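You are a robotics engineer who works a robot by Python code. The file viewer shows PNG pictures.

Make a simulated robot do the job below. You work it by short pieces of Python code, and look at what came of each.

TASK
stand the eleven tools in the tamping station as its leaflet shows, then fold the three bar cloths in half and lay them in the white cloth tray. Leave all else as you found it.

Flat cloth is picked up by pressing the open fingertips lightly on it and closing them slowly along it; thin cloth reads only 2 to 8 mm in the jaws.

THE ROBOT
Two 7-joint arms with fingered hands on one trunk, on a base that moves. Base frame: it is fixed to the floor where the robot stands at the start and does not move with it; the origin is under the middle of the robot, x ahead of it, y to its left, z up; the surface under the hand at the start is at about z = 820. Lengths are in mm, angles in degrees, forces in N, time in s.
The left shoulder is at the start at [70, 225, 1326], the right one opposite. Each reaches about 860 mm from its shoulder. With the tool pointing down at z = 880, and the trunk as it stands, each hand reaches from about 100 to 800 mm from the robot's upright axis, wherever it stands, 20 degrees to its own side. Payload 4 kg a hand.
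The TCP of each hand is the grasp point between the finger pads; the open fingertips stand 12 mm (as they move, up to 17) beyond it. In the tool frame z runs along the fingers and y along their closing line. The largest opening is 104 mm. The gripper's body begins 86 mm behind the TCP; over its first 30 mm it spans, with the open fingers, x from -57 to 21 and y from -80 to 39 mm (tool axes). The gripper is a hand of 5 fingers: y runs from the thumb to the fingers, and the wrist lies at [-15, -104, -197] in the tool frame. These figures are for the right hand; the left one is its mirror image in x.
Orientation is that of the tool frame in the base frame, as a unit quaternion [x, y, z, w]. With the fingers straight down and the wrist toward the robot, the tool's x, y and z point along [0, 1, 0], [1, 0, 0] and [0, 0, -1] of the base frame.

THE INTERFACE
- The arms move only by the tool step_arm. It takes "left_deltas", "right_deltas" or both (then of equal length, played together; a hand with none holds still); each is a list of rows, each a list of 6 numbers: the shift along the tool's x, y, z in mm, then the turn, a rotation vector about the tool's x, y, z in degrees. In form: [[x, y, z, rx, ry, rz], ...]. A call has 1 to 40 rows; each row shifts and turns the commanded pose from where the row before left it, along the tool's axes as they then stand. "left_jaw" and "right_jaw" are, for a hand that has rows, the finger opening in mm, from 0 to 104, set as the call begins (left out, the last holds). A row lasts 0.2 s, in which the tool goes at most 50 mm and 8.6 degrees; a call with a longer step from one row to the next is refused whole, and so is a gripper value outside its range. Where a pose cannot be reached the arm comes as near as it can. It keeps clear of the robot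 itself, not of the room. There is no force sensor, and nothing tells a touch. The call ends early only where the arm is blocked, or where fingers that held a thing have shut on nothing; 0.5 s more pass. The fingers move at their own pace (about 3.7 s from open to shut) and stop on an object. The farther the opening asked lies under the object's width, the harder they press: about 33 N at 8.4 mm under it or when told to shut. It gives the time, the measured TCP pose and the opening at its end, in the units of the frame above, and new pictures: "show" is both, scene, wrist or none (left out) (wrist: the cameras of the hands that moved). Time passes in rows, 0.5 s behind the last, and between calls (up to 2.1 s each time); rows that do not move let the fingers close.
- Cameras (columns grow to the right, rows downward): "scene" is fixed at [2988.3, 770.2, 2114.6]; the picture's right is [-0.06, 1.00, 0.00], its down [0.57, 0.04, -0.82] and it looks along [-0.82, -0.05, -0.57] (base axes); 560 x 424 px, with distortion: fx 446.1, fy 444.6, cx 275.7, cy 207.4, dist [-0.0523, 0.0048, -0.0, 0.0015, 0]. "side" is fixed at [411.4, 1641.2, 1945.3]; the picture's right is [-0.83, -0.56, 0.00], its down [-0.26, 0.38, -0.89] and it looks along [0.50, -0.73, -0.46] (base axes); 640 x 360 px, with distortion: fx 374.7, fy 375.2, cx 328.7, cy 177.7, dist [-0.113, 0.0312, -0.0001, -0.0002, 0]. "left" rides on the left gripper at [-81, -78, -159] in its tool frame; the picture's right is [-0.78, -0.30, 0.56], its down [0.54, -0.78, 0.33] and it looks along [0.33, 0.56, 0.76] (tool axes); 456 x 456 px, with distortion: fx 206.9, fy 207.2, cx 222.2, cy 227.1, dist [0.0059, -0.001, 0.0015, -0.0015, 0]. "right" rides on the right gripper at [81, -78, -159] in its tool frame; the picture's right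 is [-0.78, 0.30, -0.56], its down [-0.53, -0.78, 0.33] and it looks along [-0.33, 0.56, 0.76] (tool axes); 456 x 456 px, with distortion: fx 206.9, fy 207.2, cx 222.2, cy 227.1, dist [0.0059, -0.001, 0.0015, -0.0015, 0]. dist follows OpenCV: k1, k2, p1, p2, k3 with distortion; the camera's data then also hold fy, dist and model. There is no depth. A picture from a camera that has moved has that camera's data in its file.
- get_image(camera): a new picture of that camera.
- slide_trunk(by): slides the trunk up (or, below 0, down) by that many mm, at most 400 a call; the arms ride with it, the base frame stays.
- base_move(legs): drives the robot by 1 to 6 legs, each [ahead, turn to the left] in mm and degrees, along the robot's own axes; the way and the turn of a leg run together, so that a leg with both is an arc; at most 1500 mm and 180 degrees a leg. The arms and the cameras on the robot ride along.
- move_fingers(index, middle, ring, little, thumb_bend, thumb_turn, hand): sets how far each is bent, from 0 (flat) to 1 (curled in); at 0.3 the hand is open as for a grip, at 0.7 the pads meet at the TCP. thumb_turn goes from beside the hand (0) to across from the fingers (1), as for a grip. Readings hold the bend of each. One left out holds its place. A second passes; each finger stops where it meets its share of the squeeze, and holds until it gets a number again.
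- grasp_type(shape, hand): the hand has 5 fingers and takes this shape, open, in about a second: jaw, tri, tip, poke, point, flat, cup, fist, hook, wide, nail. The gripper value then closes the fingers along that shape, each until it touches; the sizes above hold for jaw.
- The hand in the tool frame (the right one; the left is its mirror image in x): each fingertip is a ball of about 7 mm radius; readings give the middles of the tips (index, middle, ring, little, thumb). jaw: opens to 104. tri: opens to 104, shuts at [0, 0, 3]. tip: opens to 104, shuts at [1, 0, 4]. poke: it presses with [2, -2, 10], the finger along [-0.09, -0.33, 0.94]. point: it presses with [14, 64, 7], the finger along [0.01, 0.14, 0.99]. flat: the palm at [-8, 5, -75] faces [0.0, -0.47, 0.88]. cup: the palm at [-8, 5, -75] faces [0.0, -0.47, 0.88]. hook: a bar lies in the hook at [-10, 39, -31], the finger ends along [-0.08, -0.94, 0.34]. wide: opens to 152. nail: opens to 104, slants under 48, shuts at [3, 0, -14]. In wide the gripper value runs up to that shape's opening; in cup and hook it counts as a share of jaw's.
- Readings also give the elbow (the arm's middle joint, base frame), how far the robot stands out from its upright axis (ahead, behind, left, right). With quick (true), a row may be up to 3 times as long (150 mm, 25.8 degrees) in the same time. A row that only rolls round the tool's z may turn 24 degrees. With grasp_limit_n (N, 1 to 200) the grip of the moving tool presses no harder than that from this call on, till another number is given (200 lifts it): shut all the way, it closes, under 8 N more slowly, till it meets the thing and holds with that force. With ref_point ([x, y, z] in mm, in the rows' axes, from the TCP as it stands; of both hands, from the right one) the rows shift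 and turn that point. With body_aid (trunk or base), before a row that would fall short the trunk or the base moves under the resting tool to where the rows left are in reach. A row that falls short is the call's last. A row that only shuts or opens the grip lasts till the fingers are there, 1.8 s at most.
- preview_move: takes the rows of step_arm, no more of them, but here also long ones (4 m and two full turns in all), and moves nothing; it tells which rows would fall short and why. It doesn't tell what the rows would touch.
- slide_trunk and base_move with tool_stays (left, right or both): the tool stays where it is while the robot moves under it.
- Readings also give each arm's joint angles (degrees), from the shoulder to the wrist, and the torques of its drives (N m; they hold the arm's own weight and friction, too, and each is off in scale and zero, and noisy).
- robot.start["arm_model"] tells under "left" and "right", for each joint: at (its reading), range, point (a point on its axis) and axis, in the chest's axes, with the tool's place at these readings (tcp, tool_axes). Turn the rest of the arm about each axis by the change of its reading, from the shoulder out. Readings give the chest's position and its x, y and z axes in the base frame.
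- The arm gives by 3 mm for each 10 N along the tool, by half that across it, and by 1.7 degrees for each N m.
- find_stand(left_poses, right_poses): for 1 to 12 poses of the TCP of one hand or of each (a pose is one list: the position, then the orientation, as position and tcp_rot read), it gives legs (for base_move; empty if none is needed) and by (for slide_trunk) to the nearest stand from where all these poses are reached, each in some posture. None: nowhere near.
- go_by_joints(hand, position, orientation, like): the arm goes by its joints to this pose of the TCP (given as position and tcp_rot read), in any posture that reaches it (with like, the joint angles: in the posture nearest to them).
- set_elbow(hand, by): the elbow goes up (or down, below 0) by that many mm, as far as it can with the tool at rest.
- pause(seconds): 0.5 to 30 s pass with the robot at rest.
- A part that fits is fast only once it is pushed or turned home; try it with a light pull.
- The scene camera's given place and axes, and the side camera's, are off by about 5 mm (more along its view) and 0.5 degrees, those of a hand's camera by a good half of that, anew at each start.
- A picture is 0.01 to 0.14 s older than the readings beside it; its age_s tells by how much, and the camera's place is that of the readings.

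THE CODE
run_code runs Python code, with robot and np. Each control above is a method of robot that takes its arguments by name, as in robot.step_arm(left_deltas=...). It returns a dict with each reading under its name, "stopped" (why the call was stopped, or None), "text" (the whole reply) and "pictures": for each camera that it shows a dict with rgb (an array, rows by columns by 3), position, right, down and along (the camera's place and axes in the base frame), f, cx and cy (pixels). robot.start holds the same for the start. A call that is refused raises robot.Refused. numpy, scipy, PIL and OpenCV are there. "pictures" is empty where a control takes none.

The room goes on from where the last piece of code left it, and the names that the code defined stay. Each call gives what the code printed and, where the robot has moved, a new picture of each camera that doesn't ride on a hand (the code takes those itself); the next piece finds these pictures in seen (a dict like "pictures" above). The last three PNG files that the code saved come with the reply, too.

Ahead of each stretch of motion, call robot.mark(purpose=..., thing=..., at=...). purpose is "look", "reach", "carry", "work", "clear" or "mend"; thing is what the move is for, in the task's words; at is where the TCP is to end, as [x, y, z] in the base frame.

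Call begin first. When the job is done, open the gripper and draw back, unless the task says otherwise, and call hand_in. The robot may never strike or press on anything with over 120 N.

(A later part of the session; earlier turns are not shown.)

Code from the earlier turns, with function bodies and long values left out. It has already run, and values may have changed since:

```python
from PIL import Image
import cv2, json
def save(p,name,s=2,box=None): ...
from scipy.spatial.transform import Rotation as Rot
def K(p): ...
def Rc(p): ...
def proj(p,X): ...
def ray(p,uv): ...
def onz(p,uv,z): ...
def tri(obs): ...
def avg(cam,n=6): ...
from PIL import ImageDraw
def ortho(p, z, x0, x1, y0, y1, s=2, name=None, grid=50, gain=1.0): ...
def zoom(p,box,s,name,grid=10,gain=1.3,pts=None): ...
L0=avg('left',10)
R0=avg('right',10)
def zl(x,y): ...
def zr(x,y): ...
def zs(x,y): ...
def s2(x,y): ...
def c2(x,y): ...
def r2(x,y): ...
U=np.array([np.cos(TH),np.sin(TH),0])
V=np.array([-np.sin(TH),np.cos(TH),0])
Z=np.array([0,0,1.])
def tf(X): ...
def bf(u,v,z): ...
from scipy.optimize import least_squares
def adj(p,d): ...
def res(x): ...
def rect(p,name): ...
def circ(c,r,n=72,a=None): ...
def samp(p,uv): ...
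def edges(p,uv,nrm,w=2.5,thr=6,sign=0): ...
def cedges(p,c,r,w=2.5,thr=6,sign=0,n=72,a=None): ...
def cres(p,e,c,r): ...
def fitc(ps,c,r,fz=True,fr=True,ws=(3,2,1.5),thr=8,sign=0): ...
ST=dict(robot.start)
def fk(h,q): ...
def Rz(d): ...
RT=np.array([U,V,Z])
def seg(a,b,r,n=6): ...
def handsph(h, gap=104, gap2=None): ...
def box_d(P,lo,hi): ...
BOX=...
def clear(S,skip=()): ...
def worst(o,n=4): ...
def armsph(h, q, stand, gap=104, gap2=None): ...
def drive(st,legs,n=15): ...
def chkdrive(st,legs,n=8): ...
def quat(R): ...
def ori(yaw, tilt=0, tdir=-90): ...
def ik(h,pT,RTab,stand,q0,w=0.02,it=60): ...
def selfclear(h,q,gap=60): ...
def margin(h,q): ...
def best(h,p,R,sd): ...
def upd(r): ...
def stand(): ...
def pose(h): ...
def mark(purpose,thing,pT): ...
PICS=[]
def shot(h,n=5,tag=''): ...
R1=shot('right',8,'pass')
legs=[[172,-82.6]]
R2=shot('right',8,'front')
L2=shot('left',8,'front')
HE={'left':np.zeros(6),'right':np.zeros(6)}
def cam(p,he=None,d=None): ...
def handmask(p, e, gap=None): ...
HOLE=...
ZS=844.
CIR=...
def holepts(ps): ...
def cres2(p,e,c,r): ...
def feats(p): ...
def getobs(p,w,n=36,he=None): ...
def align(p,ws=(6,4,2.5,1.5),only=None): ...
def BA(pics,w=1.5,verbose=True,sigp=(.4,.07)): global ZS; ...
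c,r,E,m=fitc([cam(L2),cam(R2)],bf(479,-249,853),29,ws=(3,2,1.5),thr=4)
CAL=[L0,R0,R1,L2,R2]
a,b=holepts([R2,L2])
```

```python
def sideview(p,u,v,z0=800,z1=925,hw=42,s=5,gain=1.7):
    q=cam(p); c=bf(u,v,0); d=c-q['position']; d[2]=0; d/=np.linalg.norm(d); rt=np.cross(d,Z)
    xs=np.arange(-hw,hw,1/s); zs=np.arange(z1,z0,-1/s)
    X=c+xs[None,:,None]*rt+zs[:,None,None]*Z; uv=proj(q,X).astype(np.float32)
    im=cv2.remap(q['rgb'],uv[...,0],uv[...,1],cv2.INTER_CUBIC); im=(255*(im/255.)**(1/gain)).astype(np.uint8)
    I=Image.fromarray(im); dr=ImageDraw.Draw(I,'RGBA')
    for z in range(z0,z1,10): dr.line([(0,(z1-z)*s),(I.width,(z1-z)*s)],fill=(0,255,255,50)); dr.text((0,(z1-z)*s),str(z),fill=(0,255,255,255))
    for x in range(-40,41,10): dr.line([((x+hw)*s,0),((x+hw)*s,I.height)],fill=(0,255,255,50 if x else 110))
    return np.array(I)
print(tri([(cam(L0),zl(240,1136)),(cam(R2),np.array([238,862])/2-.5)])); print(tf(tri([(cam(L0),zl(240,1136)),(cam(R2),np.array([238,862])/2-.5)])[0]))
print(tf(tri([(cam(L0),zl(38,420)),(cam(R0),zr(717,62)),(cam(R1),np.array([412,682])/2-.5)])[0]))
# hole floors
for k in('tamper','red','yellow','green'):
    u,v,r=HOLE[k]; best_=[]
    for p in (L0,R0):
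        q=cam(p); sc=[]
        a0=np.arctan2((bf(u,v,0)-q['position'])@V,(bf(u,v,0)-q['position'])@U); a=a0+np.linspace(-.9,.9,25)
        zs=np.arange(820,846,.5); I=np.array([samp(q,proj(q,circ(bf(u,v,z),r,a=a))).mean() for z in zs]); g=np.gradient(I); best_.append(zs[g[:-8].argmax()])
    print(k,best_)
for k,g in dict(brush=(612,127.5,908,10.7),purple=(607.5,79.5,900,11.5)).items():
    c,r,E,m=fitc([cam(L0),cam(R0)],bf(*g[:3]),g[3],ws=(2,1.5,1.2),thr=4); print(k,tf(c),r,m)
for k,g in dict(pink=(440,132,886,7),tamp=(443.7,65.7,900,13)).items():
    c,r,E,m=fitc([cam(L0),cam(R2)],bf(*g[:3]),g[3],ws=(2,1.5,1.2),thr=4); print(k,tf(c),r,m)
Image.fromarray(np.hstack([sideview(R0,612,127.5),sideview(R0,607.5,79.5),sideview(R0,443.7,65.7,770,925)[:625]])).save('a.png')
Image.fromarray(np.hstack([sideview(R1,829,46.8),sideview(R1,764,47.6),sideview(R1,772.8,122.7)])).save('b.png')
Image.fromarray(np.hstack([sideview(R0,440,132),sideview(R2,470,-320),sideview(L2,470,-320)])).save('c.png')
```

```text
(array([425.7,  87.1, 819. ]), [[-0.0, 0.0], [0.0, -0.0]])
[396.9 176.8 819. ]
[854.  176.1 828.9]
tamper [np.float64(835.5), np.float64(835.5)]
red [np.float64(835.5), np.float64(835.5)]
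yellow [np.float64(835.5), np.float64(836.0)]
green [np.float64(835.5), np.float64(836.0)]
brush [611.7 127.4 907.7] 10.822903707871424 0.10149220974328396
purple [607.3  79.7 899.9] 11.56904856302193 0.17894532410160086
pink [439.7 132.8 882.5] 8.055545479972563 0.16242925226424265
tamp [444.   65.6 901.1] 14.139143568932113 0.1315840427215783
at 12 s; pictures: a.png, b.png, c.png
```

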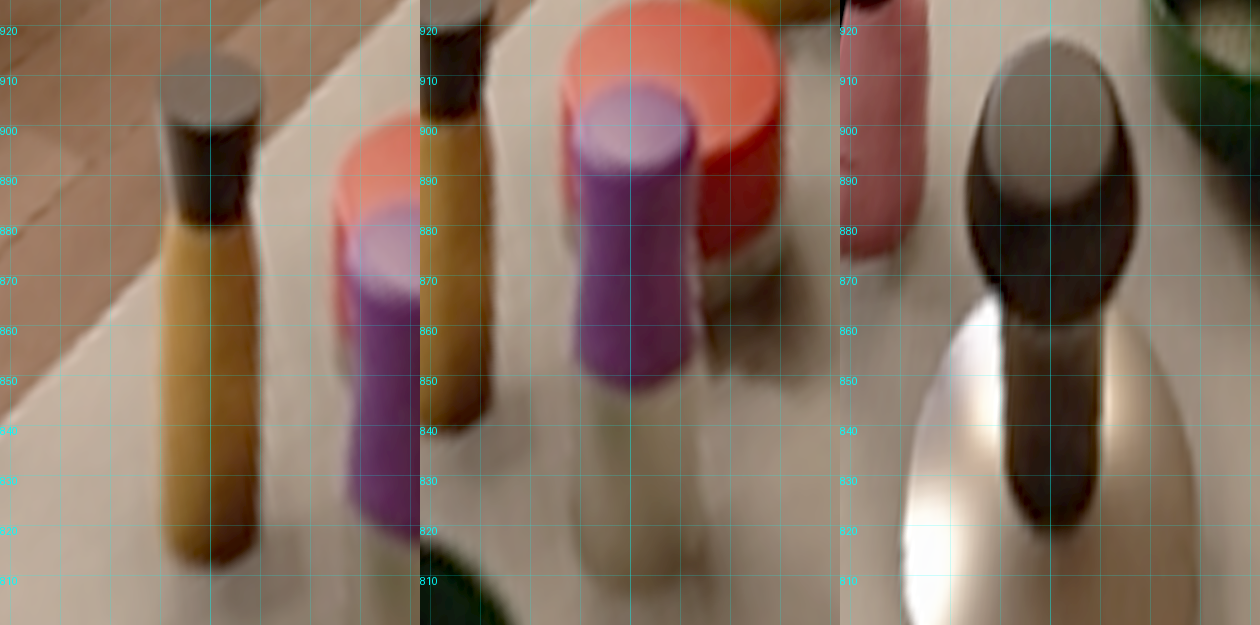

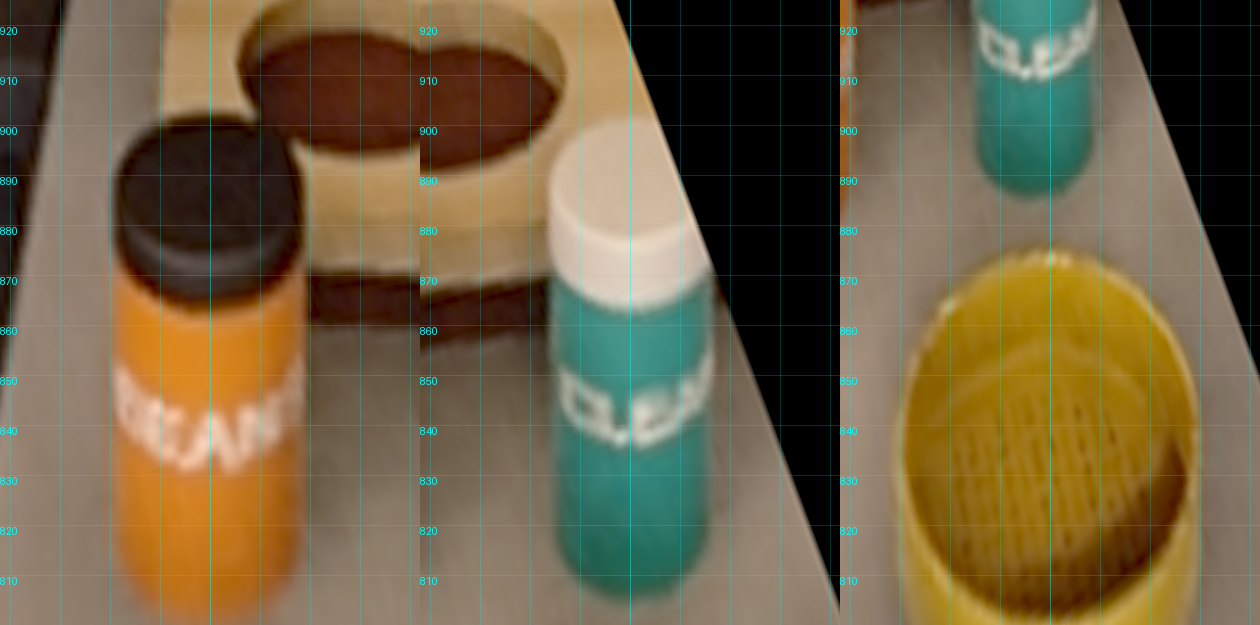

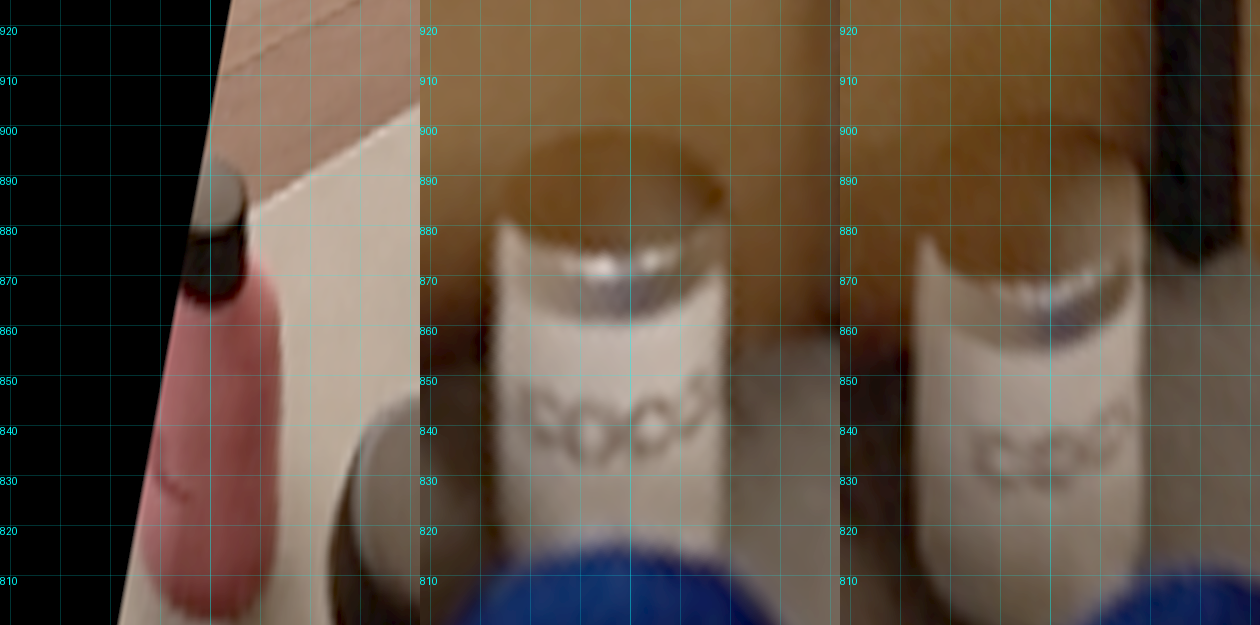

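```python
from scipy.spatial.transform import Slerp
TOOL={'orange':[829.2,46.8,889,19],'teal':[763.9,47.6,889,16],'yellow':[772.8,122.7,842,29.2],'red':[677.4,107.4,855,27],'purple':[607.3,79.7,900,13],'brush':[611.7,127.4,908,10.8],'green':[535.8,92,847,29.2],'tamper':[443.9,65.6,901,17],'pink':[439.7,132.8,886,14.5],'white':[467,-321,887,22.5],'blue':[480.2,-246.7,852.5,29.1]}
BOX['station']=((427,-147,820),(846,5,847.5))
GAP={'left':104,'right':104}; RING={'left':None,'right':None}
def path(h,wps,v=32,w=7.5,smooth=True):
    # wps: list of (pos, R or None[, speed per row])
    p,R=pose(h); Ps=[p]; Rs=[R]
    for wp in wps:
        p1=np.array(wp[0],float); R1=R if wp[1] is None else wp[1]; vv=wp[2] if len(wp)>2 else v
        rv=Rot.from_matrix(R.T@R1).as_rotvec(); n=max(1,int(np.ceil(max(np.linalg.norm(p1-p)/vv,np.degrees(np.linalg.norm(rv))/w)-.05)))
        for i in range(1,n+1): Ps.append(p+(p1-p)*i/n); Rs.append(R@Rot.from_rotvec(rv*i/n).as_matrix())
        p,R=p1,R1
    if smooth and len(Ps)>3:
        Pp=[Ps[0]]*2+Ps+[Ps[-1]]*2; Rp=[Rs[0]]*2+Rs+[Rs[-1]]*2
        Ps=[.25*Pp[i]+.5*Pp[i+1]+.25*Pp[i+2] for i in range(len(Pp)-2)]
        Rs=[Rot.from_matrix(np.array(Rp[i:i+3])).mean([.25,.5,.25]).as_matrix() for i in range(len(Rp)-2)]
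    return Ps,Rs
def rows(Ps,Rs):
    return [[*map(float,Rs[i].T@(Ps[i+1]-Ps[i])),*map(float,np.degrees(Rot.from_matrix(Rs[i].T@Rs[i+1]).as_rotvec()))] for i in range(len(Ps)-1)]
HELD={'left':None,'right':None}   # (name, spheres in tool frame)
def check(h,Ps,Rs,gap,skip=()):
    sd=stand(); q=np.array(ST[h+'_joint angles']); o={}; mm=99; ee=0
    for i,(p,R) in enumerate(zip(Ps,Rs)):
        q,e=ik(h,p,R,sd,q); mm=min(mm,margin(h,q)); ee=max(ee,e)
        S=armsph(h,q,sd,gap if i>3 else max(gap,GAP[h]),RING[h]); pf=fk(h,q)[0]@Rz(sd[2]).T+[sd[0],sd[1],sd[3]]; S[16:,:3]+=p-pf
        sk=tuple(skip)+tuple(x[0] for x in HELD.values() if x)
        for k,d in clear(S,sk).items():
            if d<o.get(k,(1e9,))[0]: o[k]=(d,i)
        if HELD[h]:
            S=HELD[h][1].copy(); S[:,:3]=S[:,:3]@R.T+p
            for k,d in clear(S,sk+('table',)).items():
                if d<o.get('held-'+k,(1e9,))[0]: o['held-'+k]=(d,i)
    print(h,'rows',len(Ps)-1,'margin',round(mm),'ikerr',round(ee,1),'q',q.round().tolist(),[(k,round(float(d)),i) for k,(d,i) in sorted(o.items(),key=lambda t:t[1][0])[:5]])
    return min(d for d,i in o.values())
def go(right=None,left=None,rj=None,lj=None,v=32,w=7.5,dry=False,skip=(),smooth=True,minclear=None,hold=0,**kw):
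    A={}; mc=99
    for h,wps,j in(('right',right,rj),('left',left,lj)):
        if wps is None: continue
        Ps,Rs=path(h,wps,v,w,smooth); g=j if (j is not None and j>0) else ST[h+'_finger_gap']
        mc=min(mc,check(h,Ps,Rs,g,skip)); A[h+'_deltas']=rows(Ps,Rs)
    n=max(len(x) for x in A.values())+hold
    for k in A: A[k]=A[k]+[[0.]*6]*(n-len(A[k]))
    pv=robot.preview_move(**A); short=[(k,x) for k,x in pv.items() if 'short' in k and 'no' != str(x)[:2]]
    if short: print('PREVIEW',short)
    if dry or short or (minclear is not None and mc<minclear):
        if not dry: raise RuntimeError('not moved')
        return
    for h,j in(('right',rj),('left',lj)):
        if j is not None: A[h+'_jaw']=float(j); GAP[h]=j
    r=upd(robot.step_arm(**A,**kw))
    for h,wps in(('right',right),('left',left)):
        if wps is None: continue
        p,R=pose(h); Rt=[x[1] for x in wps if x[1] is not None]
        print(h,'at',p.round(1),'err',(p-wps[-1][0]).round(1),'rot err',np.degrees(Rot.from_matrix(R@Rt[-1].T).as_rotvec()).round(2) if Rt else '','gap',ST[h+'_finger_gap'],'q',ST[h+'_joint angles'],'chest z',ST['chest position'][2])
    ex=[k for k in r if k not in robot.start]
    if ex: print({k:r[k] for k in ex})
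    return r
mark('reach','brush',(611.7,127.4,935))
r=upd(robot.grasp_type(shape='tri',hand='right')); print(r['right_fingertips'],r['right_bend'],r['right_finger_gap'])
RING['right']=104
print(pose('right')[0],pose('left')[0])
go(right=[((611.7,127.4,945),ori(-10))],rj=44,dry=True)
go(right=[((611.7,127.4,945),ori(-10)),((611.7,127.4,872),None)],rj=44,dry=True,skip=('brush',))
print(robot.preview_move(right_deltas=[[0,0,1,0,0,0]])['text'])
```

```text
[[8.9, 58.4, 3.1], [-8.7, 59.1, 3.9], [-25.3, -7.0, -51.3], [-36.8, -8.8, -55.3], [0.1, -58.9, 2.3]] [0.31, 0.3, 0.93, 0.92, 0.3, 0.97] 102.0
[446.02515886  19.31159392 995.6       ] [ 753.94370618  -38.56602024 1065.2       ]
right rows 12 margin 0 ikerr 0.1 q [-4.0, 26.0, -32.0, 135.0, 39.0, -83.0, -26.0] [('brush', 30, 11), ('purple', 39, 10), ('tamper', 72, 4), ('red', 79, 12), ('pink', 92, 3)]
right rows 15 margin 0 ikerr 0.0 q [-9.0, 26.0, -34.0, 125.0, 37.0, -70.0, -34.0] [('red', 9, 15), ('purple', 23, 14), ('green', 31, 15), ('table', 40, 15), ('tamper', 72, 4)]
every row is in reach
right fingertips at the last pose, as now bent (base frame): [[441.0, -136.0, 992.0], [423.0, -135.0, 991.0], [416.0, -67.0, 1048.0], [404.0, -63.0, 1051.0], [447.0, -19.0, 993.0]]
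at 13 s; pictures: scene, side
```

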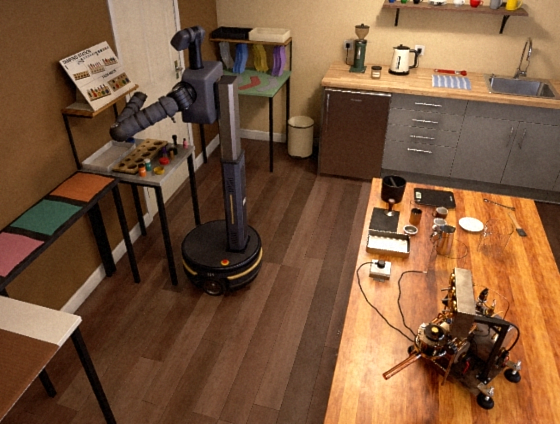

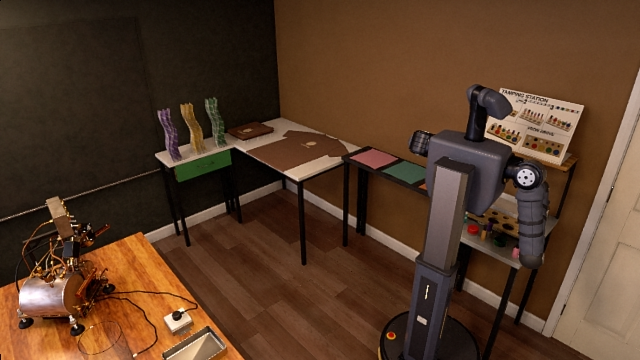

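```python
_hs=handsph
def handsph(h,gap=104,gap2=None):
    if gap2!='tri': return _hs(h,gap,gap2)
    A=np.array; S=[]; k=gap/104
    for x in(9,-9):
        yt=gap/2+7; tip=A([x,yt,3.5]); dip=A([x*1.05,yt+13*(1-k)+3*k,-19]); pip=A([x*1.1,38+23*k,-45]); mcp=A([x*1.1,27,-88])
        S+=seg(tip,dip,8,3)+seg(dip,pip,10,3)+seg(pip,mcp,12,4)
    for x,dz in((-27,0),(-42,-7)):
        tip=A([x+3,-7,-51+dz/2]); dip=A([x,8,-38+dz]); pip=A([x,31,-48+dz]); mcp=A([x,27,-88])
        S+=seg(tip,dip,8,3)+seg(dip,pip,10,3)+seg(pip,mcp,12,4)
    S=np.array(S,float)
    if h=='left': S[:,0]*=-1
    return np.r_[S,_hs(h,gap,gap)[40:]]
RING['right']='tri'
GONE=set(); FILLED=set()
def shot(h,n=6,tag=''):
    p=avg(h,n); p['hand']=h; p['tcp']=np.array(ST[h+'_position']); p['R']=Rot.from_quat(ST[h+'_tcp_rot']).as_matrix(); p['tag']=tag; p['t']=ST['time']
    p['gap']=ST[h+'_finger_gap']; p['gap2']=RING[h] or p['gap']; p['gone']=set(GONE); p['filled']=set(FILLED); PICS.append(p); return p
go(right=[((611.7,127.4,932),ori(-10))],rj=44,minclear=10)
P1=shot('right',tag='pre')
print(ST['right_fingertips'])
print(align(P1,ws=(2.5,1.5)))
q=cam(P1); tips=np.array(ST['right_fingertips'])@P1['R'].T+P1['tcp']
zoom(P1,(0,0,456,456),2.4,'a.png',grid=20,gain=1.7,pts=np.r_[holepts([P1])[0],proj(q,tips),proj(q,circ(bf(611.7,127.4,907.7),10.8,24)),proj(q,circ(bf(611.7,127.4,820),10,24)),proj(q,circ(bf(607.3,79.7,900),11.5,24))])
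```

```text
right rows 12 margin 1 ikerr 0.1 q [-5.0, 26.0, -32.0, 134.0, 38.0, -80.0, -27.0] [('brush', 19, 11), ('purple', 28, 10), ('red', 67, 12), ('tamper', 68, 4), ('green', 80, 12)]
right at [611.3 127.  931.5] err [-0.4 -0.4 -0.5] rot err [-0.25  0.24  0.02] gap 44.6 q [-5.1, 26.4, -32.5, 133.7, 37.8, -80.3, -27.3] chest z 1325.9
{"right joints allow a turn about the tool's z of": [50.0, -250.0]}
[[9.1, 29.3, 4.1], [-8.9, 29.3, 3.3], [-24.9, -7.5, -54.7], [-36.3, -8.5, -62.3], [-0.5, -29.9, 3.8]]
(array([ 0.57,  0.02, -0.38, -0.05, -0.02, -0.03]), np.float64(0.18))
at 16 s; pictures: scene, side, a.png
```

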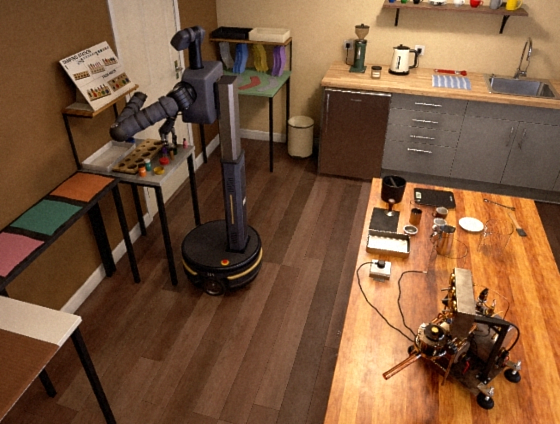

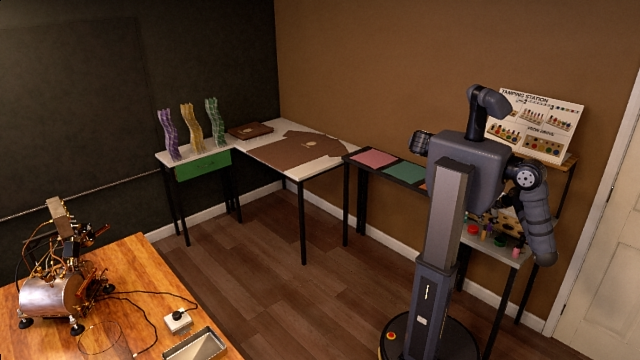

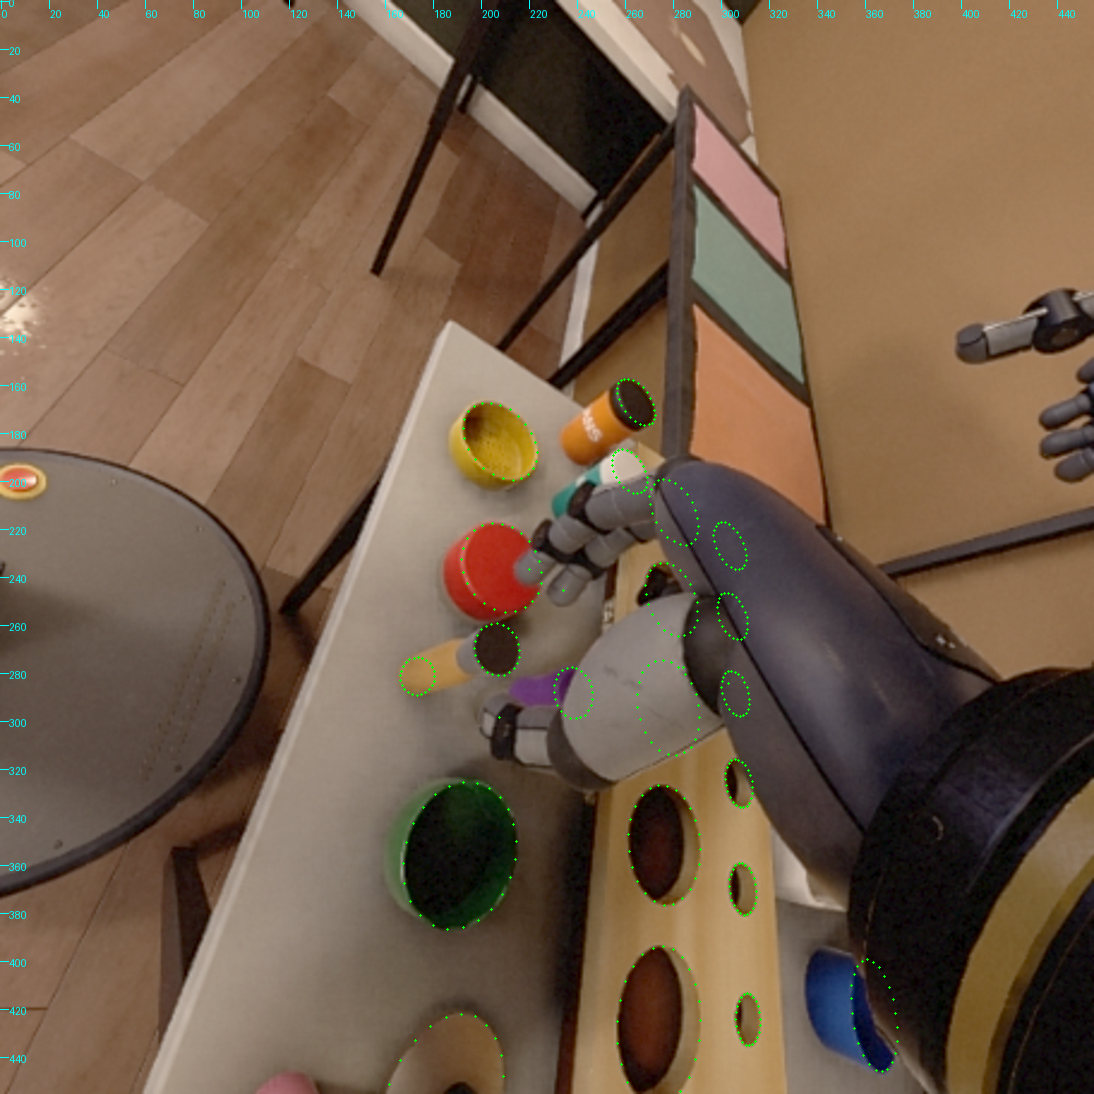

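```python
def gpos(c,r,R,z):
    yc=(r+7-np.sqrt((r+7)**2-81))/2-.3
    p=np.array([c[0],c[1],z])-R[:,1]*yc; return p
def close(h,f=10,n=3,jaw=0):
    r=upd(robot.step_arm(**{h+'_deltas':[[0.]*6]*n,h+'_jaw':jaw},grasp_limit_n=f)); GAP[h]=r[h+'_finger_gap']
    print('gap',r[h+'_finger_gap'],r[h+'_fingertips'],'t',r['time'],pose(h)[0].round(1)); return r
R=ori(-10); g=gpos((611.7,127.4),10,R,868)
mark('reach','brush',g)
go(right=[(g,R)],v=20,skip=('brush',),minclear=4)
Pa=shot('right',tag='open')
close('right',10,1)
Pb=shot('right',tag='closed')
def two(ps,box,s,name,pts=None,gain=1.6):
    ims=[]
    for i,p in enumerate(ps):
        zoom(p,box[i] if isinstance(box,list) else box,s,'/tmp/z.png',gain=gain,pts=None if pts is None else pts[i]); ims.append(np.array(Image.open('/tmp/z.png')))
    Image.fromarray(np.hstack(ims)).save(name)
two([Pa,Pb],(165,215,285,335),5,'a.png')
```

```text
right rows 6 margin 10 ikerr 0.0 q [-9.0, 27.0, -34.0, 124.0, 37.0, -69.0, -34.0] [('purple', 0, 6), ('red', 8, 6), ('green', 28, 6), ('table', 36, 6), ('station', 93, 6)]
Traceback (most recent call last):
  File "code20", line 10, in <module>
    go(right=[(g,R)],v=20,skip=('brush',),minclear=4)
    ~~^^^^^^^^^^^^^^^^^^^^^^^^^^^^^^^^^^^^^^^^^^^^^^^
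  File "code18", line 47, in go
    if not dry: raise RuntimeError('not moved')
                ^^^^^^^^^^^^^^^^^^^^^^^^^^^^^^^
RuntimeError: not moved
at 16 s; pictures: scene, side
```

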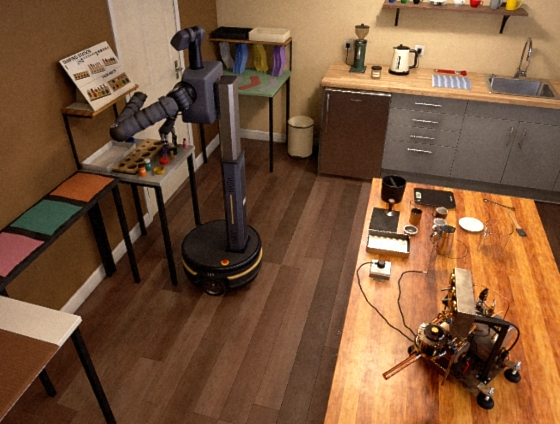

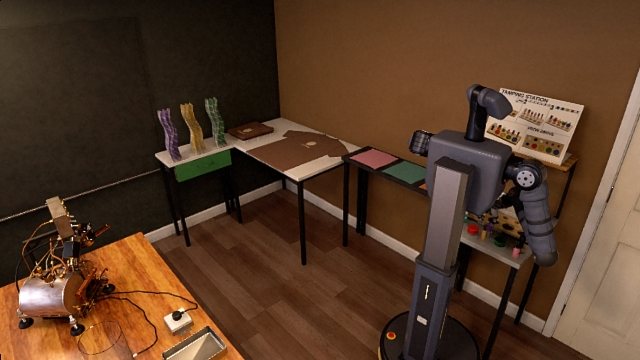

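```python
R=ori(-10); g=gpos((611.7,127.4),10,R,874)
mark('reach','brush',g)
go(right=[(g,R)],v=20,skip=('brush',),minclear=4)
Pa=shot('right',tag='open')
close('right',10,1)
Pb=shot('right',tag='closed')
def two(ps,box,s,name,pts=None,gain=1.6):
    ims=[]
    for i,p in enumerate(ps):
        zoom(p,box[i] if isinstance(box,list) else box,s,'/tmp/z.png',gain=gain,pts=None if pts is None else pts[i]); ims.append(np.array(Image.open('/tmp/z.png')))
    Image.fromarray(np.hstack(ims)).save(name)
two([Pa,Pb],(165,215,285,335),5,'a.png')
```

```text
right rows 5 margin 10 ikerr 0.1 q [-9.0, 27.0, -34.0, 125.0, 37.0, -70.0, -34.0] [('purple', 4, 5), ('red', 12, 5), ('green', 32, 5), ('table', 42, 5), ('yellow', 97, 5)]
right at [611.4 128.6 873.8] err [ 0.7  1.1 -0.2] rot err [ 0.17 -0.16  0.02] gap 44.6 q [-8.9, 26.8, -33.5, 125.1, 37.1, -70.1, -33.6] chest z 1325.7
{"right joints allow a turn about the tool's z of": [60.0, -250.0]}
gap 13.5 [[8.9, 10.9, 4.0], [-8.9, 11.0, 4.4], [-24.6, -7.8, -60.2], [-35.9, -6.6, -66.4], [0.7, -17.0, 3.1]] t 19.1 [611.2 128.5 873.6]
at 19 s; pictures: scene, side, z.png, a.png
```

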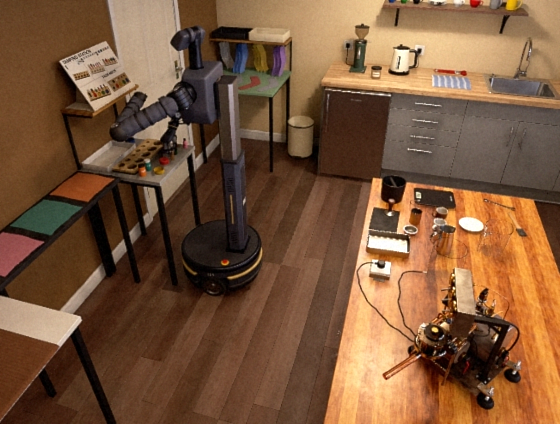

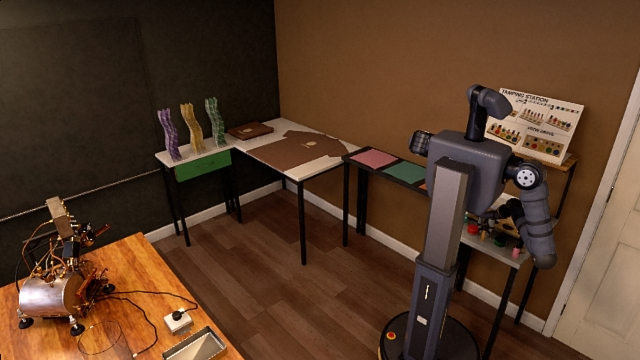

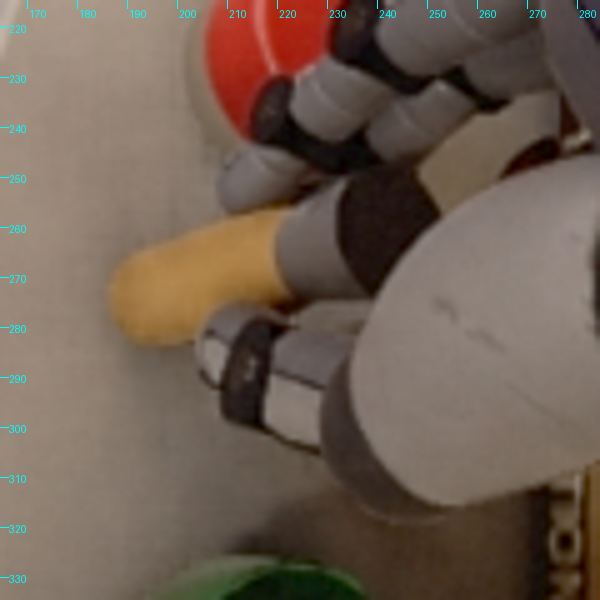

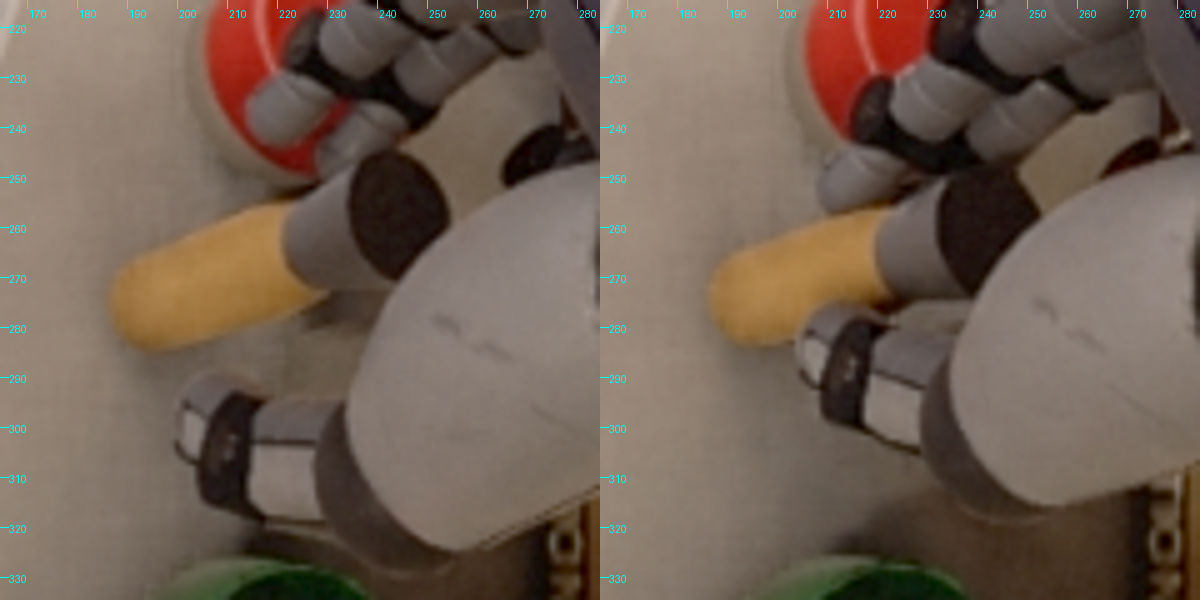

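```python
def frame(ax):
    e1=np.cross(V,ax); e1/=np.linalg.norm(e1); return e1,np.cross(ax,e1)
def axis(t): 
    a=t[0]*np.pi/180*U+t[1]*np.pi/180*V+Z; return a/np.linalg.norm(a)
def mspec(prof,rings,X0,ax,q,hmin=None):
    # visible outline samples: list of (kind,i,param,side)
    sp=[]
    for i in range(len(prof)-1):
        L=prof[i+1][0]-prof[i][0]
        if L>3:
            for t in np.linspace(0,1,int(L/1.5)+2)[1:-1]:
                for s in(-1,1): sp.append((0,i,t,s))
    for i in rings:
        for a in np.arange(0,2*np.pi,2*np.pi/max(24,int(prof[i][1]*3))): sp.append((1,i,a,0))
    sp=np.array(sp); X,T,ok=mpts(prof,sp,X0,ax,q)
    pr=np.array(prof); d=q['position']-X; d/=np.linalg.norm(d,axis=1)[:,None]
    Y=X[:,None]+np.arange(1,120,1.)[None,:,None]*d[:,None]-X0; h=Y@ax; rho=np.sqrt(np.maximum((Y*Y).sum(2)-h*h,0))
    ins=(h>pr[0,0]+.05)&(h<pr[-1,0]-.05)&(rho<np.interp(h,pr[:,0],pr[:,1])-.15)
    ok&=~ins.any(1)
    if hmin is not None: ok&=((X-X0)@ax>=hmin)
    return sp[ok]
def mpts(prof,sp,X0,ax,q):
    pr=np.array(prof,float); e1,e2=frame(ax); k=sp[:,0]==0; i=sp[:,1].astype(int); j=np.minimum(i+1,len(pr)-1)
    t=np.where(k,sp[:,2],0); h=pr[i,0]*(1-t)+pr[j,0]*t; r=pr[i,1]*(1-t)+pr[j,1]*t; sl=np.where(k,(pr[j,1]-pr[i,1])/np.maximum(pr[j,0]-pr[i,0],1e-6),0)
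    C=q['position']-X0; ch=C@ax; cr=np.hypot(C@e1,C@e2); a0=np.arctan2(C@e2,C@e1)
    cs=(r+sl*(ch-h))/cr; ok=~k|(np.abs(cs)<.97)
    a=np.where(k,a0+sp[:,3]*np.arccos(np.clip(cs,-1,1)),sp[:,2]); n=np.cos(a)[:,None]*e1+np.sin(a)[:,None]*e2
    X=X0+h[:,None]*ax+r[:,None]*n; T=np.where(k[:,None],ax+sl[:,None]*n,np.cross(ax,n))
    return X,T,ok
def mproj(prof,sp,X0,ax,q):
    X,T,_=mpts(prof,sp,X0,ax,q); uv=proj(q,X); tg=proj(q,X+.2*T)-uv; nr=np.c_[tg[:,1],-tg[:,0]]; nr/=np.linalg.norm(nr,axis=1)[:,None]+1e-12
    return uv,nr,X
def freeof(q,X,holders,pad=0.):
    d=X-q['position']; L=np.linalg.norm(d,axis=1); d/=L[:,None]; ok=np.ones(len(X),bool)
    for p in holders:
        S=handsph(p['hand'],p.get('gap',104),p.get('gap2',104))[:-4]; w=S[:,:3]@p['R'].T+p['tcp']-q['position']; t=d@w.T
        dist=np.sqrt(np.maximum((w*w).sum(1)[None]-t*t,0)); ok&=~((dist<S[:,3][None]+pad)&(t>20)&(t<L[:,None]+3)).any(1)
    return ok
def fitobj(ps,proff,rings,pos,tilt=(0,0),par=(),sig=(5,5,.01,.01,.01),psig=1.5,ws=(2.5,1.8,1.2,1.0),thr=4,holders=None,name=None,hmin=None,s=8,half=45):
    # pos: foot centre in the table frame; returns foot, tilt, params
    x0=np.r_[pos,tilt,par].astype(float); x=x0.copy(); sg=np.r_[sig,np.ones(len(par))*psig]; qs=[cam(p) for p in ps]
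    pf=proff if callable(proff) else (lambda a:proff)
    for w in ws:
        O=[]
        for p,q in zip(ps,qs):
            X0=bf(*x[:3]); ax=axis(x[3:5]); pr=pf(x[5:]); sp=mspec(pr,rings,X0,ax,q,hmin); uv,nr,X=mproj(pr,sp,X0,ax,q)
            e,ok,m=edges(q,uv,nr,w,thr); ok&=freeof(q,X,holders or [p]); O.append((sp[ok],e[ok]))
        def f(y):
            out=[]
            for q,(sp,e) in zip(qs,O):
                if len(sp): uv,nr,X=mproj(pf(y[5:]),sp,bf(*y[:3]),axis(y[3:5]),q); out.append(((e-uv)*nr).sum(1))
            r=np.concatenate(out); c=max(.25,w/5); r=np.sign(r)*np.sqrt(c*c*np.log1p((r/c)**2))/.4
            return np.r_[r,(y-x0)/sg]
        so=least_squares(f,x,x_scale=sg); x=so.x
    sd=np.sqrt(np.diag(np.linalg.inv(so.jac.T@so.jac)))
    print('foot',x[:3].round(2),'tilt',x[3:5].round(2),'par',x[5:].round(2),'sd',sd.round(2),'n',[len(o[0]) for o in O],'med',round(np.median(np.abs(so.fun[:-len(x)]))*.4,2))
    if name:
        bx=[];pts=[]
        for q,(sp,e) in zip(qs,O):
            pr=pf(x[5:]); c=proj(q,(bf(*x[:3])+axis(x[3:5])*pr[-1][0]*.4)[None])[0].astype(int); bx.append((c[0]-half,c[1]-half,c[0]+half,c[1]+half))
            pts.append(mproj(pr,mspec(pr,rings,bf(*x[:3]),axis(x[3:5]),q,hmin),bf(*x[:3]),axis(x[3:5]),q)[0])
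        two(ps,bx,min(s,1400/len(ps)/2/half),name,pts)
    return x
_two=two
def two(ps,box,s,name,pts=None,gain=1.6):
    ims=[]
    for i,p in enumerate(ps):
        zoom(p,box[i] if isinstance(box,list) else box,s,'/tmp/z.bmp',gain=gain,pts=None if pts is None else pts[i]); ims.append(np.array(Image.open('/tmp/z.bmp')))
    Image.fromarray(np.hstack(ims)).save(name)
for p in(P1,Pa,Pb): p['d']=np.zeros(6)
CAL+=[P1,Pa]; BA(CAL,1.5); Pb['d']=Pa['d'].copy()
pf=lambda a:[(0,a[0]),(a[1],a[2]),(a[3],a[4]),(a[5],a[6])]
x=fitobj([R0,L0,P1,Pa],pf,[0,2,3],(611.7,127.4,820),par=(9.7,55,9.7,66,8,87.7,10.8),sig=(3,3,3,.01,.01),name='a.png',half=35)
```

```text
HE {'left': [-1.72, -2.22, 0.21, 0.12, 0.14, -0.12], 'right': [0.53, 0.73, 0.11, 0.09, 0.03, -0.2]} sd [0.68 0.68 1.85 0.08 0.08 0.1  0.45 0.49 1.84 0.06 0.06 0.09 1.87]
ZS 848.08 med [np.float64(0.11), np.float64(0.1), np.float64(0.17), np.float64(0.1), np.float64(0.11), np.float64(0.14), np.float64(0.2)]
[[-0.11  0.31  0.11  0.03 -0.02 -0.03]
 [-0.21 -0.17  0.38  0.    0.02 -0.03]
 [-0.21 -0.1  -0.01  0.   -0.02 -0.01]
 [-0.11  0.03 -0.07  0.02  0.01  0.02]
 [ 0.1   0.03 -0.07  0.02  0.01  0.03]
 [ 0.08 -0.04 -0.03 -0.   -0.    0.01]
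 [ 0.06 -0.02 -0.14 -0.   -0.01 -0.01]]
{'tamper': [795.6, -40.7, 29.5], 'red': [715.7, -40.9, 28.5], 'yellow': [635.9, -41.1, 30.5], 'green': [555.9, -41.4, 30.7], 'blue': [475.9, -41.7, 30.7], 'white': [795.8, -112.6, 22.5], 'orange': [728.0, -112.8, 19.6], 'teal': [664.2, -113.0, 16.7], 'pink': [601.1, -113.3, 15.2], 'purple': [539.2, -113.5, 13.7], 'brush': [476.3, -113.7, 11.3]}
{'orange': [828.8, 46.7, 889.1, 18.9], 'teal': [763.6, 47.5, 889.2, 16.1], 'yellow': [772.6, 122.7, 841.9, 29.2], 'red': [677.3, 107.3, 855.1, 27.1], 'green': [535.8, 91.8, 847.3, 28.9], 'tamperb': [443.7, 65.3, 827.0, 29.0], 'blue': [480.3, -246.5, 852.8, 29.1]}
foot [611.91 127.44 821.11] tilt [ 0. -0.] par [10.41 53.25 10.25 64.    7.96 86.71 10.82] sd [0.04 0.05 0.28 0.01 0.01 0.08 0.85 0.08 0.37 0.11 0.29 0.06] n [171, 128, 154, 157] med 0.17
at 19 s; pictures: a.png
```

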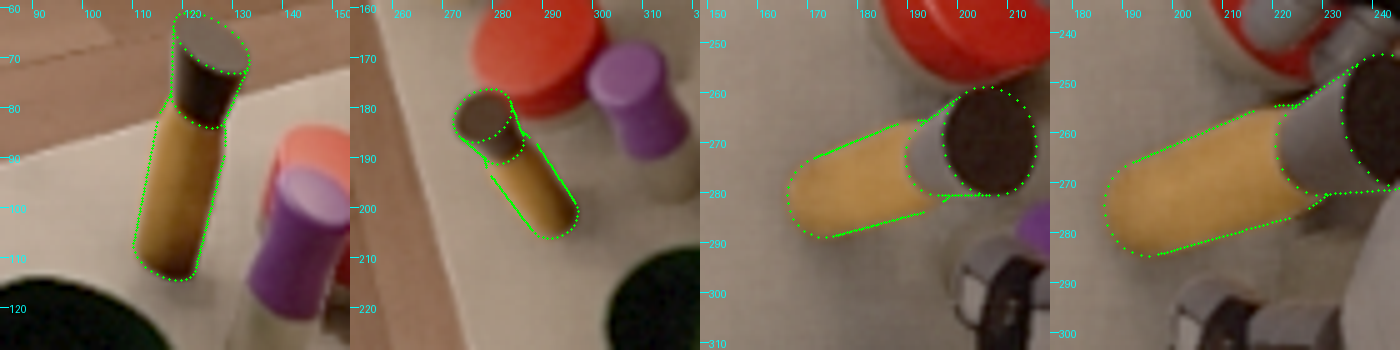

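```python
ZT=821.
PROF={'brush':(pf(x[5:]),[0,2,3])}
xb=fitobj([Pb],*PROF['brush'],(611.9,127.4,ZT+.2),sig=(3,3,.3,3,3),ws=(3,2,1.5,1),name='a.png',half=45)
INH={}
def setheld(h,name,x):
    p,R=pose(h); foot=R.T@(x[:3]-p); ax=R.T@(RT@axis(x[3:5])); INH[h]=(foot,ax)
    pr=np.array(PROF[name][0]); S=[]
    for hh in np.linspace(2,pr[-1,0]-2,6):
        r=np.interp(hh,pr[:,0],pr[:,1]); e1=np.cross(ax,[1,0,0]); e1/=np.linalg.norm(e1); e2=np.cross(ax,e1)
        for a in np.arange(12)*np.pi/6: S.append([*(foot+ax*hh+(r-2)*(np.cos(a)*e1+np.sin(a)*e2)),2])
    HELD[h]=(name,np.array(S)); GONE.add(name); print('in hand: foot',foot.round(2),'axis deg',np.degrees(ax[:2]).round(2))
def placepose(h,foot,R):
    f,ax=INH[h]; a=R@ax; rv=np.cross(a,Z); R2=Rot.from_rotvec(rv/np.linalg.norm(rv)*np.arcsin(np.linalg.norm(rv))).as_matrix()@R if np.linalg.norm(rv)>1e-9 else R
    return np.array(foot,float)-R2@f, R2
def predicted(h):
    p,R=pose(h); f,ax=INH[h]; a=R@ax; return p+R@f, np.degrees(a[:2]/a[2])
setheld('right','brush',xb)
pp,Rp=placepose('right',(*HOLE['brush'][:2],ZS+5),ori(-60))
p0,R0_=pose('right')
wps=[(p0+[0,0,45],None,20),(p0+[-50,-10,62],ori(-20)),(pp+[0,25,32],Rp),(pp,Rp,14)]
go(right=wps,dry=True)
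```

```text
foot [612.56 127.8  821.29] tilt [-2.65  0.84] par [] sd [0.16 0.2  0.29 0.15 0.15] n [105] med 0.15
in hand: foot [-0.6   1.37 52.31] axis deg [ 0.55 -2.62]
right rows 17 margin 8 ikerr 0.0 q [10.0, 22.0, -12.0, 104.0, 30.0, -74.0, -7.0] [('purple', 5, 0), ('held-station', 6, 17), ('held-purple', 24, 4), ('red', 24, 0), ('held-red', 31, 0)]
at 19 s; pictures: scene, side, a.png
```

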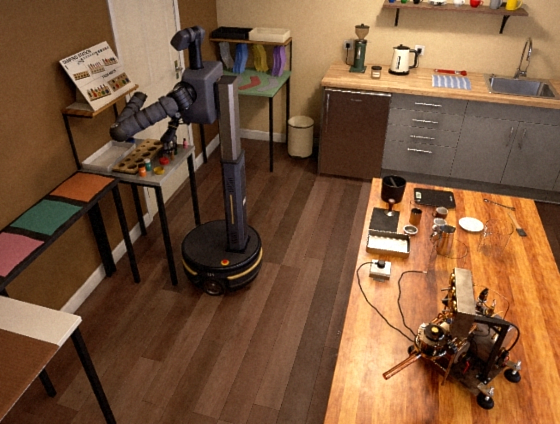

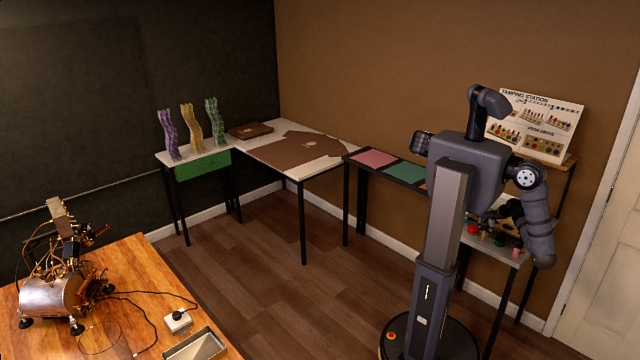

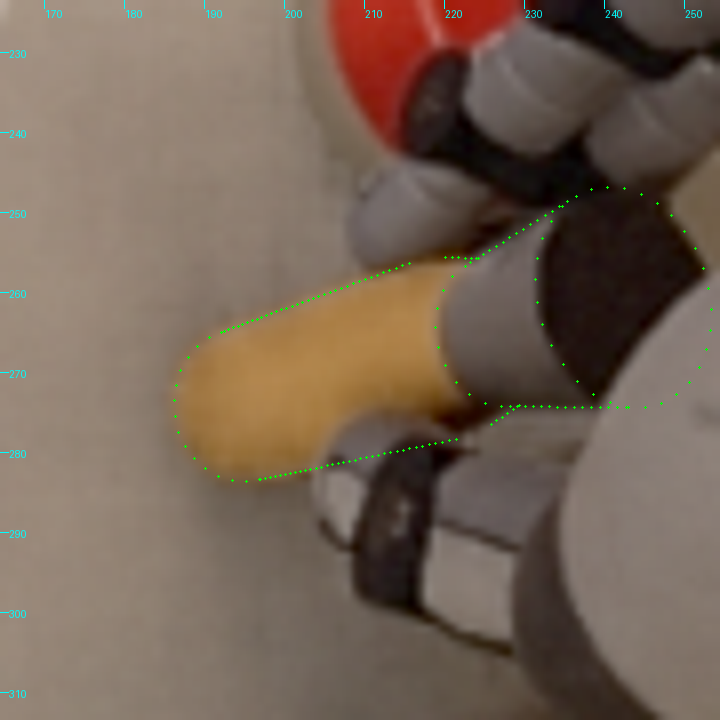

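```python
CMD={'left':pose('left'),'right':(g+[.4,.4,.5],Rot.from_rotvec(np.radians([.25,-.24,0])).as_matrix()@ori(-10))}
def path(h,wps,v=32,w=7.5,smooth=True):
    p,R=CMD[h]; Ps=[p]; Rs=[R]
    for wp in wps:
        p1=np.array(wp[0],float); R1=R if wp[1] is None else wp[1]; vv=wp[2] if len(wp)>2 else v
        rv=Rot.from_matrix(R.T@R1).as_rotvec(); n=max(1,int(np.ceil(max(np.linalg.norm(p1-p)/vv,np.degrees(np.linalg.norm(rv))/w)-.05)))
        for i in range(1,n+1): Ps.append(p+(p1-p)*i/n); Rs.append(R@Rot.from_rotvec(rv*i/n).as_matrix())
        p,R=p1,R1
    if smooth and len(Ps)>3:
        Pp=[Ps[0]]*2+Ps+[Ps[-1]]*2; Rp=[Rs[0]]*2+Rs+[Rs[-1]]*2
        Ps=[.25*Pp[i]+.5*Pp[i+1]+.25*Pp[i+2] for i in range(len(Pp)-2)]
        Rs=[Rot.from_matrix(np.array(Rp[i:i+3])).mean([.25,.5,.25]).as_matrix() for i in range(len(Rp)-2)]
    return Ps,Rs
def go(right=None,left=None,rj=None,lj=None,v=32,w=7.5,dry=False,skip=(),smooth=True,minclear=None,hold=0,lead=0,delay={},nocheck=False,**kw):
    A={}; mc=99; END={}
    for h,wps,j in(('right',right,rj),('left',left,lj)):
        if wps is None: continue
        Ps,Rs=path(h,wps,v,w,smooth); g=j if (j is not None and j>0) else ST[h+'_finger_gap']
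        if not nocheck: mc=min(mc,check(h,Ps,Rs,g,skip))
        A[h+'_deltas']=[[0.]*6]*(lead+delay.get(h,0))+rows(Ps,Rs); END[h]=(Ps[-1],Rs[-1])
    n=max(len(x) for x in A.values())+hold
    for k in A: A[k]=A[k]+[[0.]*6]*(n-len(A[k]))
    pv=robot.preview_move(**A); short=[(k,x) for k,x in pv.items() if 'short' in k]
    if short: print('PREVIEW',short)
    if dry or short or (minclear is not None and mc<minclear):
        if not dry: raise RuntimeError('not moved')
        return
    for h,j in(('right',rj),('left',lj)):
        if j is not None: A[h+'_jaw']=float(j); GAP[h]=j
    r=upd(robot.step_arm(**A,**kw))
    for h in END:
        p,R=pose(h); CMD[h]=END[h]; e=p-END[h][0]
        print(h,'at',p.round(1),'err',e.round(1),'rot err',np.degrees(Rot.from_matrix(R@END[h][1].T).as_rotvec()).round(2),'gap',ST[h+'_finger_gap'],'q',np.round(ST[h+'_joint angles']).tolist(),'chest z',ST['chest position'][2])
        if r['stopped'] or np.linalg.norm(e)>8: CMD[h]=pose(h); print('CMD reset')
    ex=[k for k in r if k not in robot.start and 'allow' not in k]
    if ex: print({k:r[k] for k in ex})
    return r
mark('carry','brush',pp)
go(right=wps,minclear=3)
Pr=shot('right',tag='hover');Pl=shot('left',tag='hover')
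FILLED.add('brush'); Pr['filled']=set(FILLED);Pl['filled']=set(FILLED)
print(align(Pr,ws=(2,1.5),only='H'),align(Pl,ws=(2,1.5),only='H'))
f,t=predicted('right'); print(f,t)
xh=fitobj([Pr,Pl],*PROF['brush'],f,t,sig=(3,3,1,3,3),ws=(3,2,1.5,1),name='a.png',half=45,holders=[Pr,Pl])
print(HOLE['brush'],ZS)
zoom(Pr,(0,0,456,456),2.4,'b.png',grid=20,gain=1.7,pts=holepts([Pr])[0])
```

```text
right rows 17 margin 8 ikerr 0.0 q [10.0, 22.0, -12.0, 104.0, 30.0, -74.0, -7.0] [('purple', 5, 0), ('held-station', 6, 17), ('held-purple', 24, 4), ('red', 24, 0), ('held-red', 31, 0)]
right at [ 476.7 -114.4  904.7] err [-0.2  0.1 -0.7] rot err [-0.12 -0.14  0.28] gap 12.5 q [10.0, 23.0, -12.0, 104.0, 30.0, -74.0, -7.0] chest z 1325.7
(array([ 0.52, -0.15, -0.12,  0.1 , -0.04,  0.03]), np.float64(0.2)) (array([-0.39, -0.29, -0.07,  0.08, -0.03,  0.01]), np.float64(0.1))
[ 476.20691876 -113.69216587  852.37340257] [-0.13965438  0.11536395]
foot [ 477.43 -113.56  851.78] tilt [-0.51 -0.5 ] par [] sd [0.13 0.19 0.44 0.12 0.2 ] n [102, 24] med 0.16
[np.float64(476.2678406912331), np.float64(-113.71978746557588), np.float64(11.332709125811478)] 848.0805829430204
at 23 s; pictures: scene, side, a.png, b.png
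```

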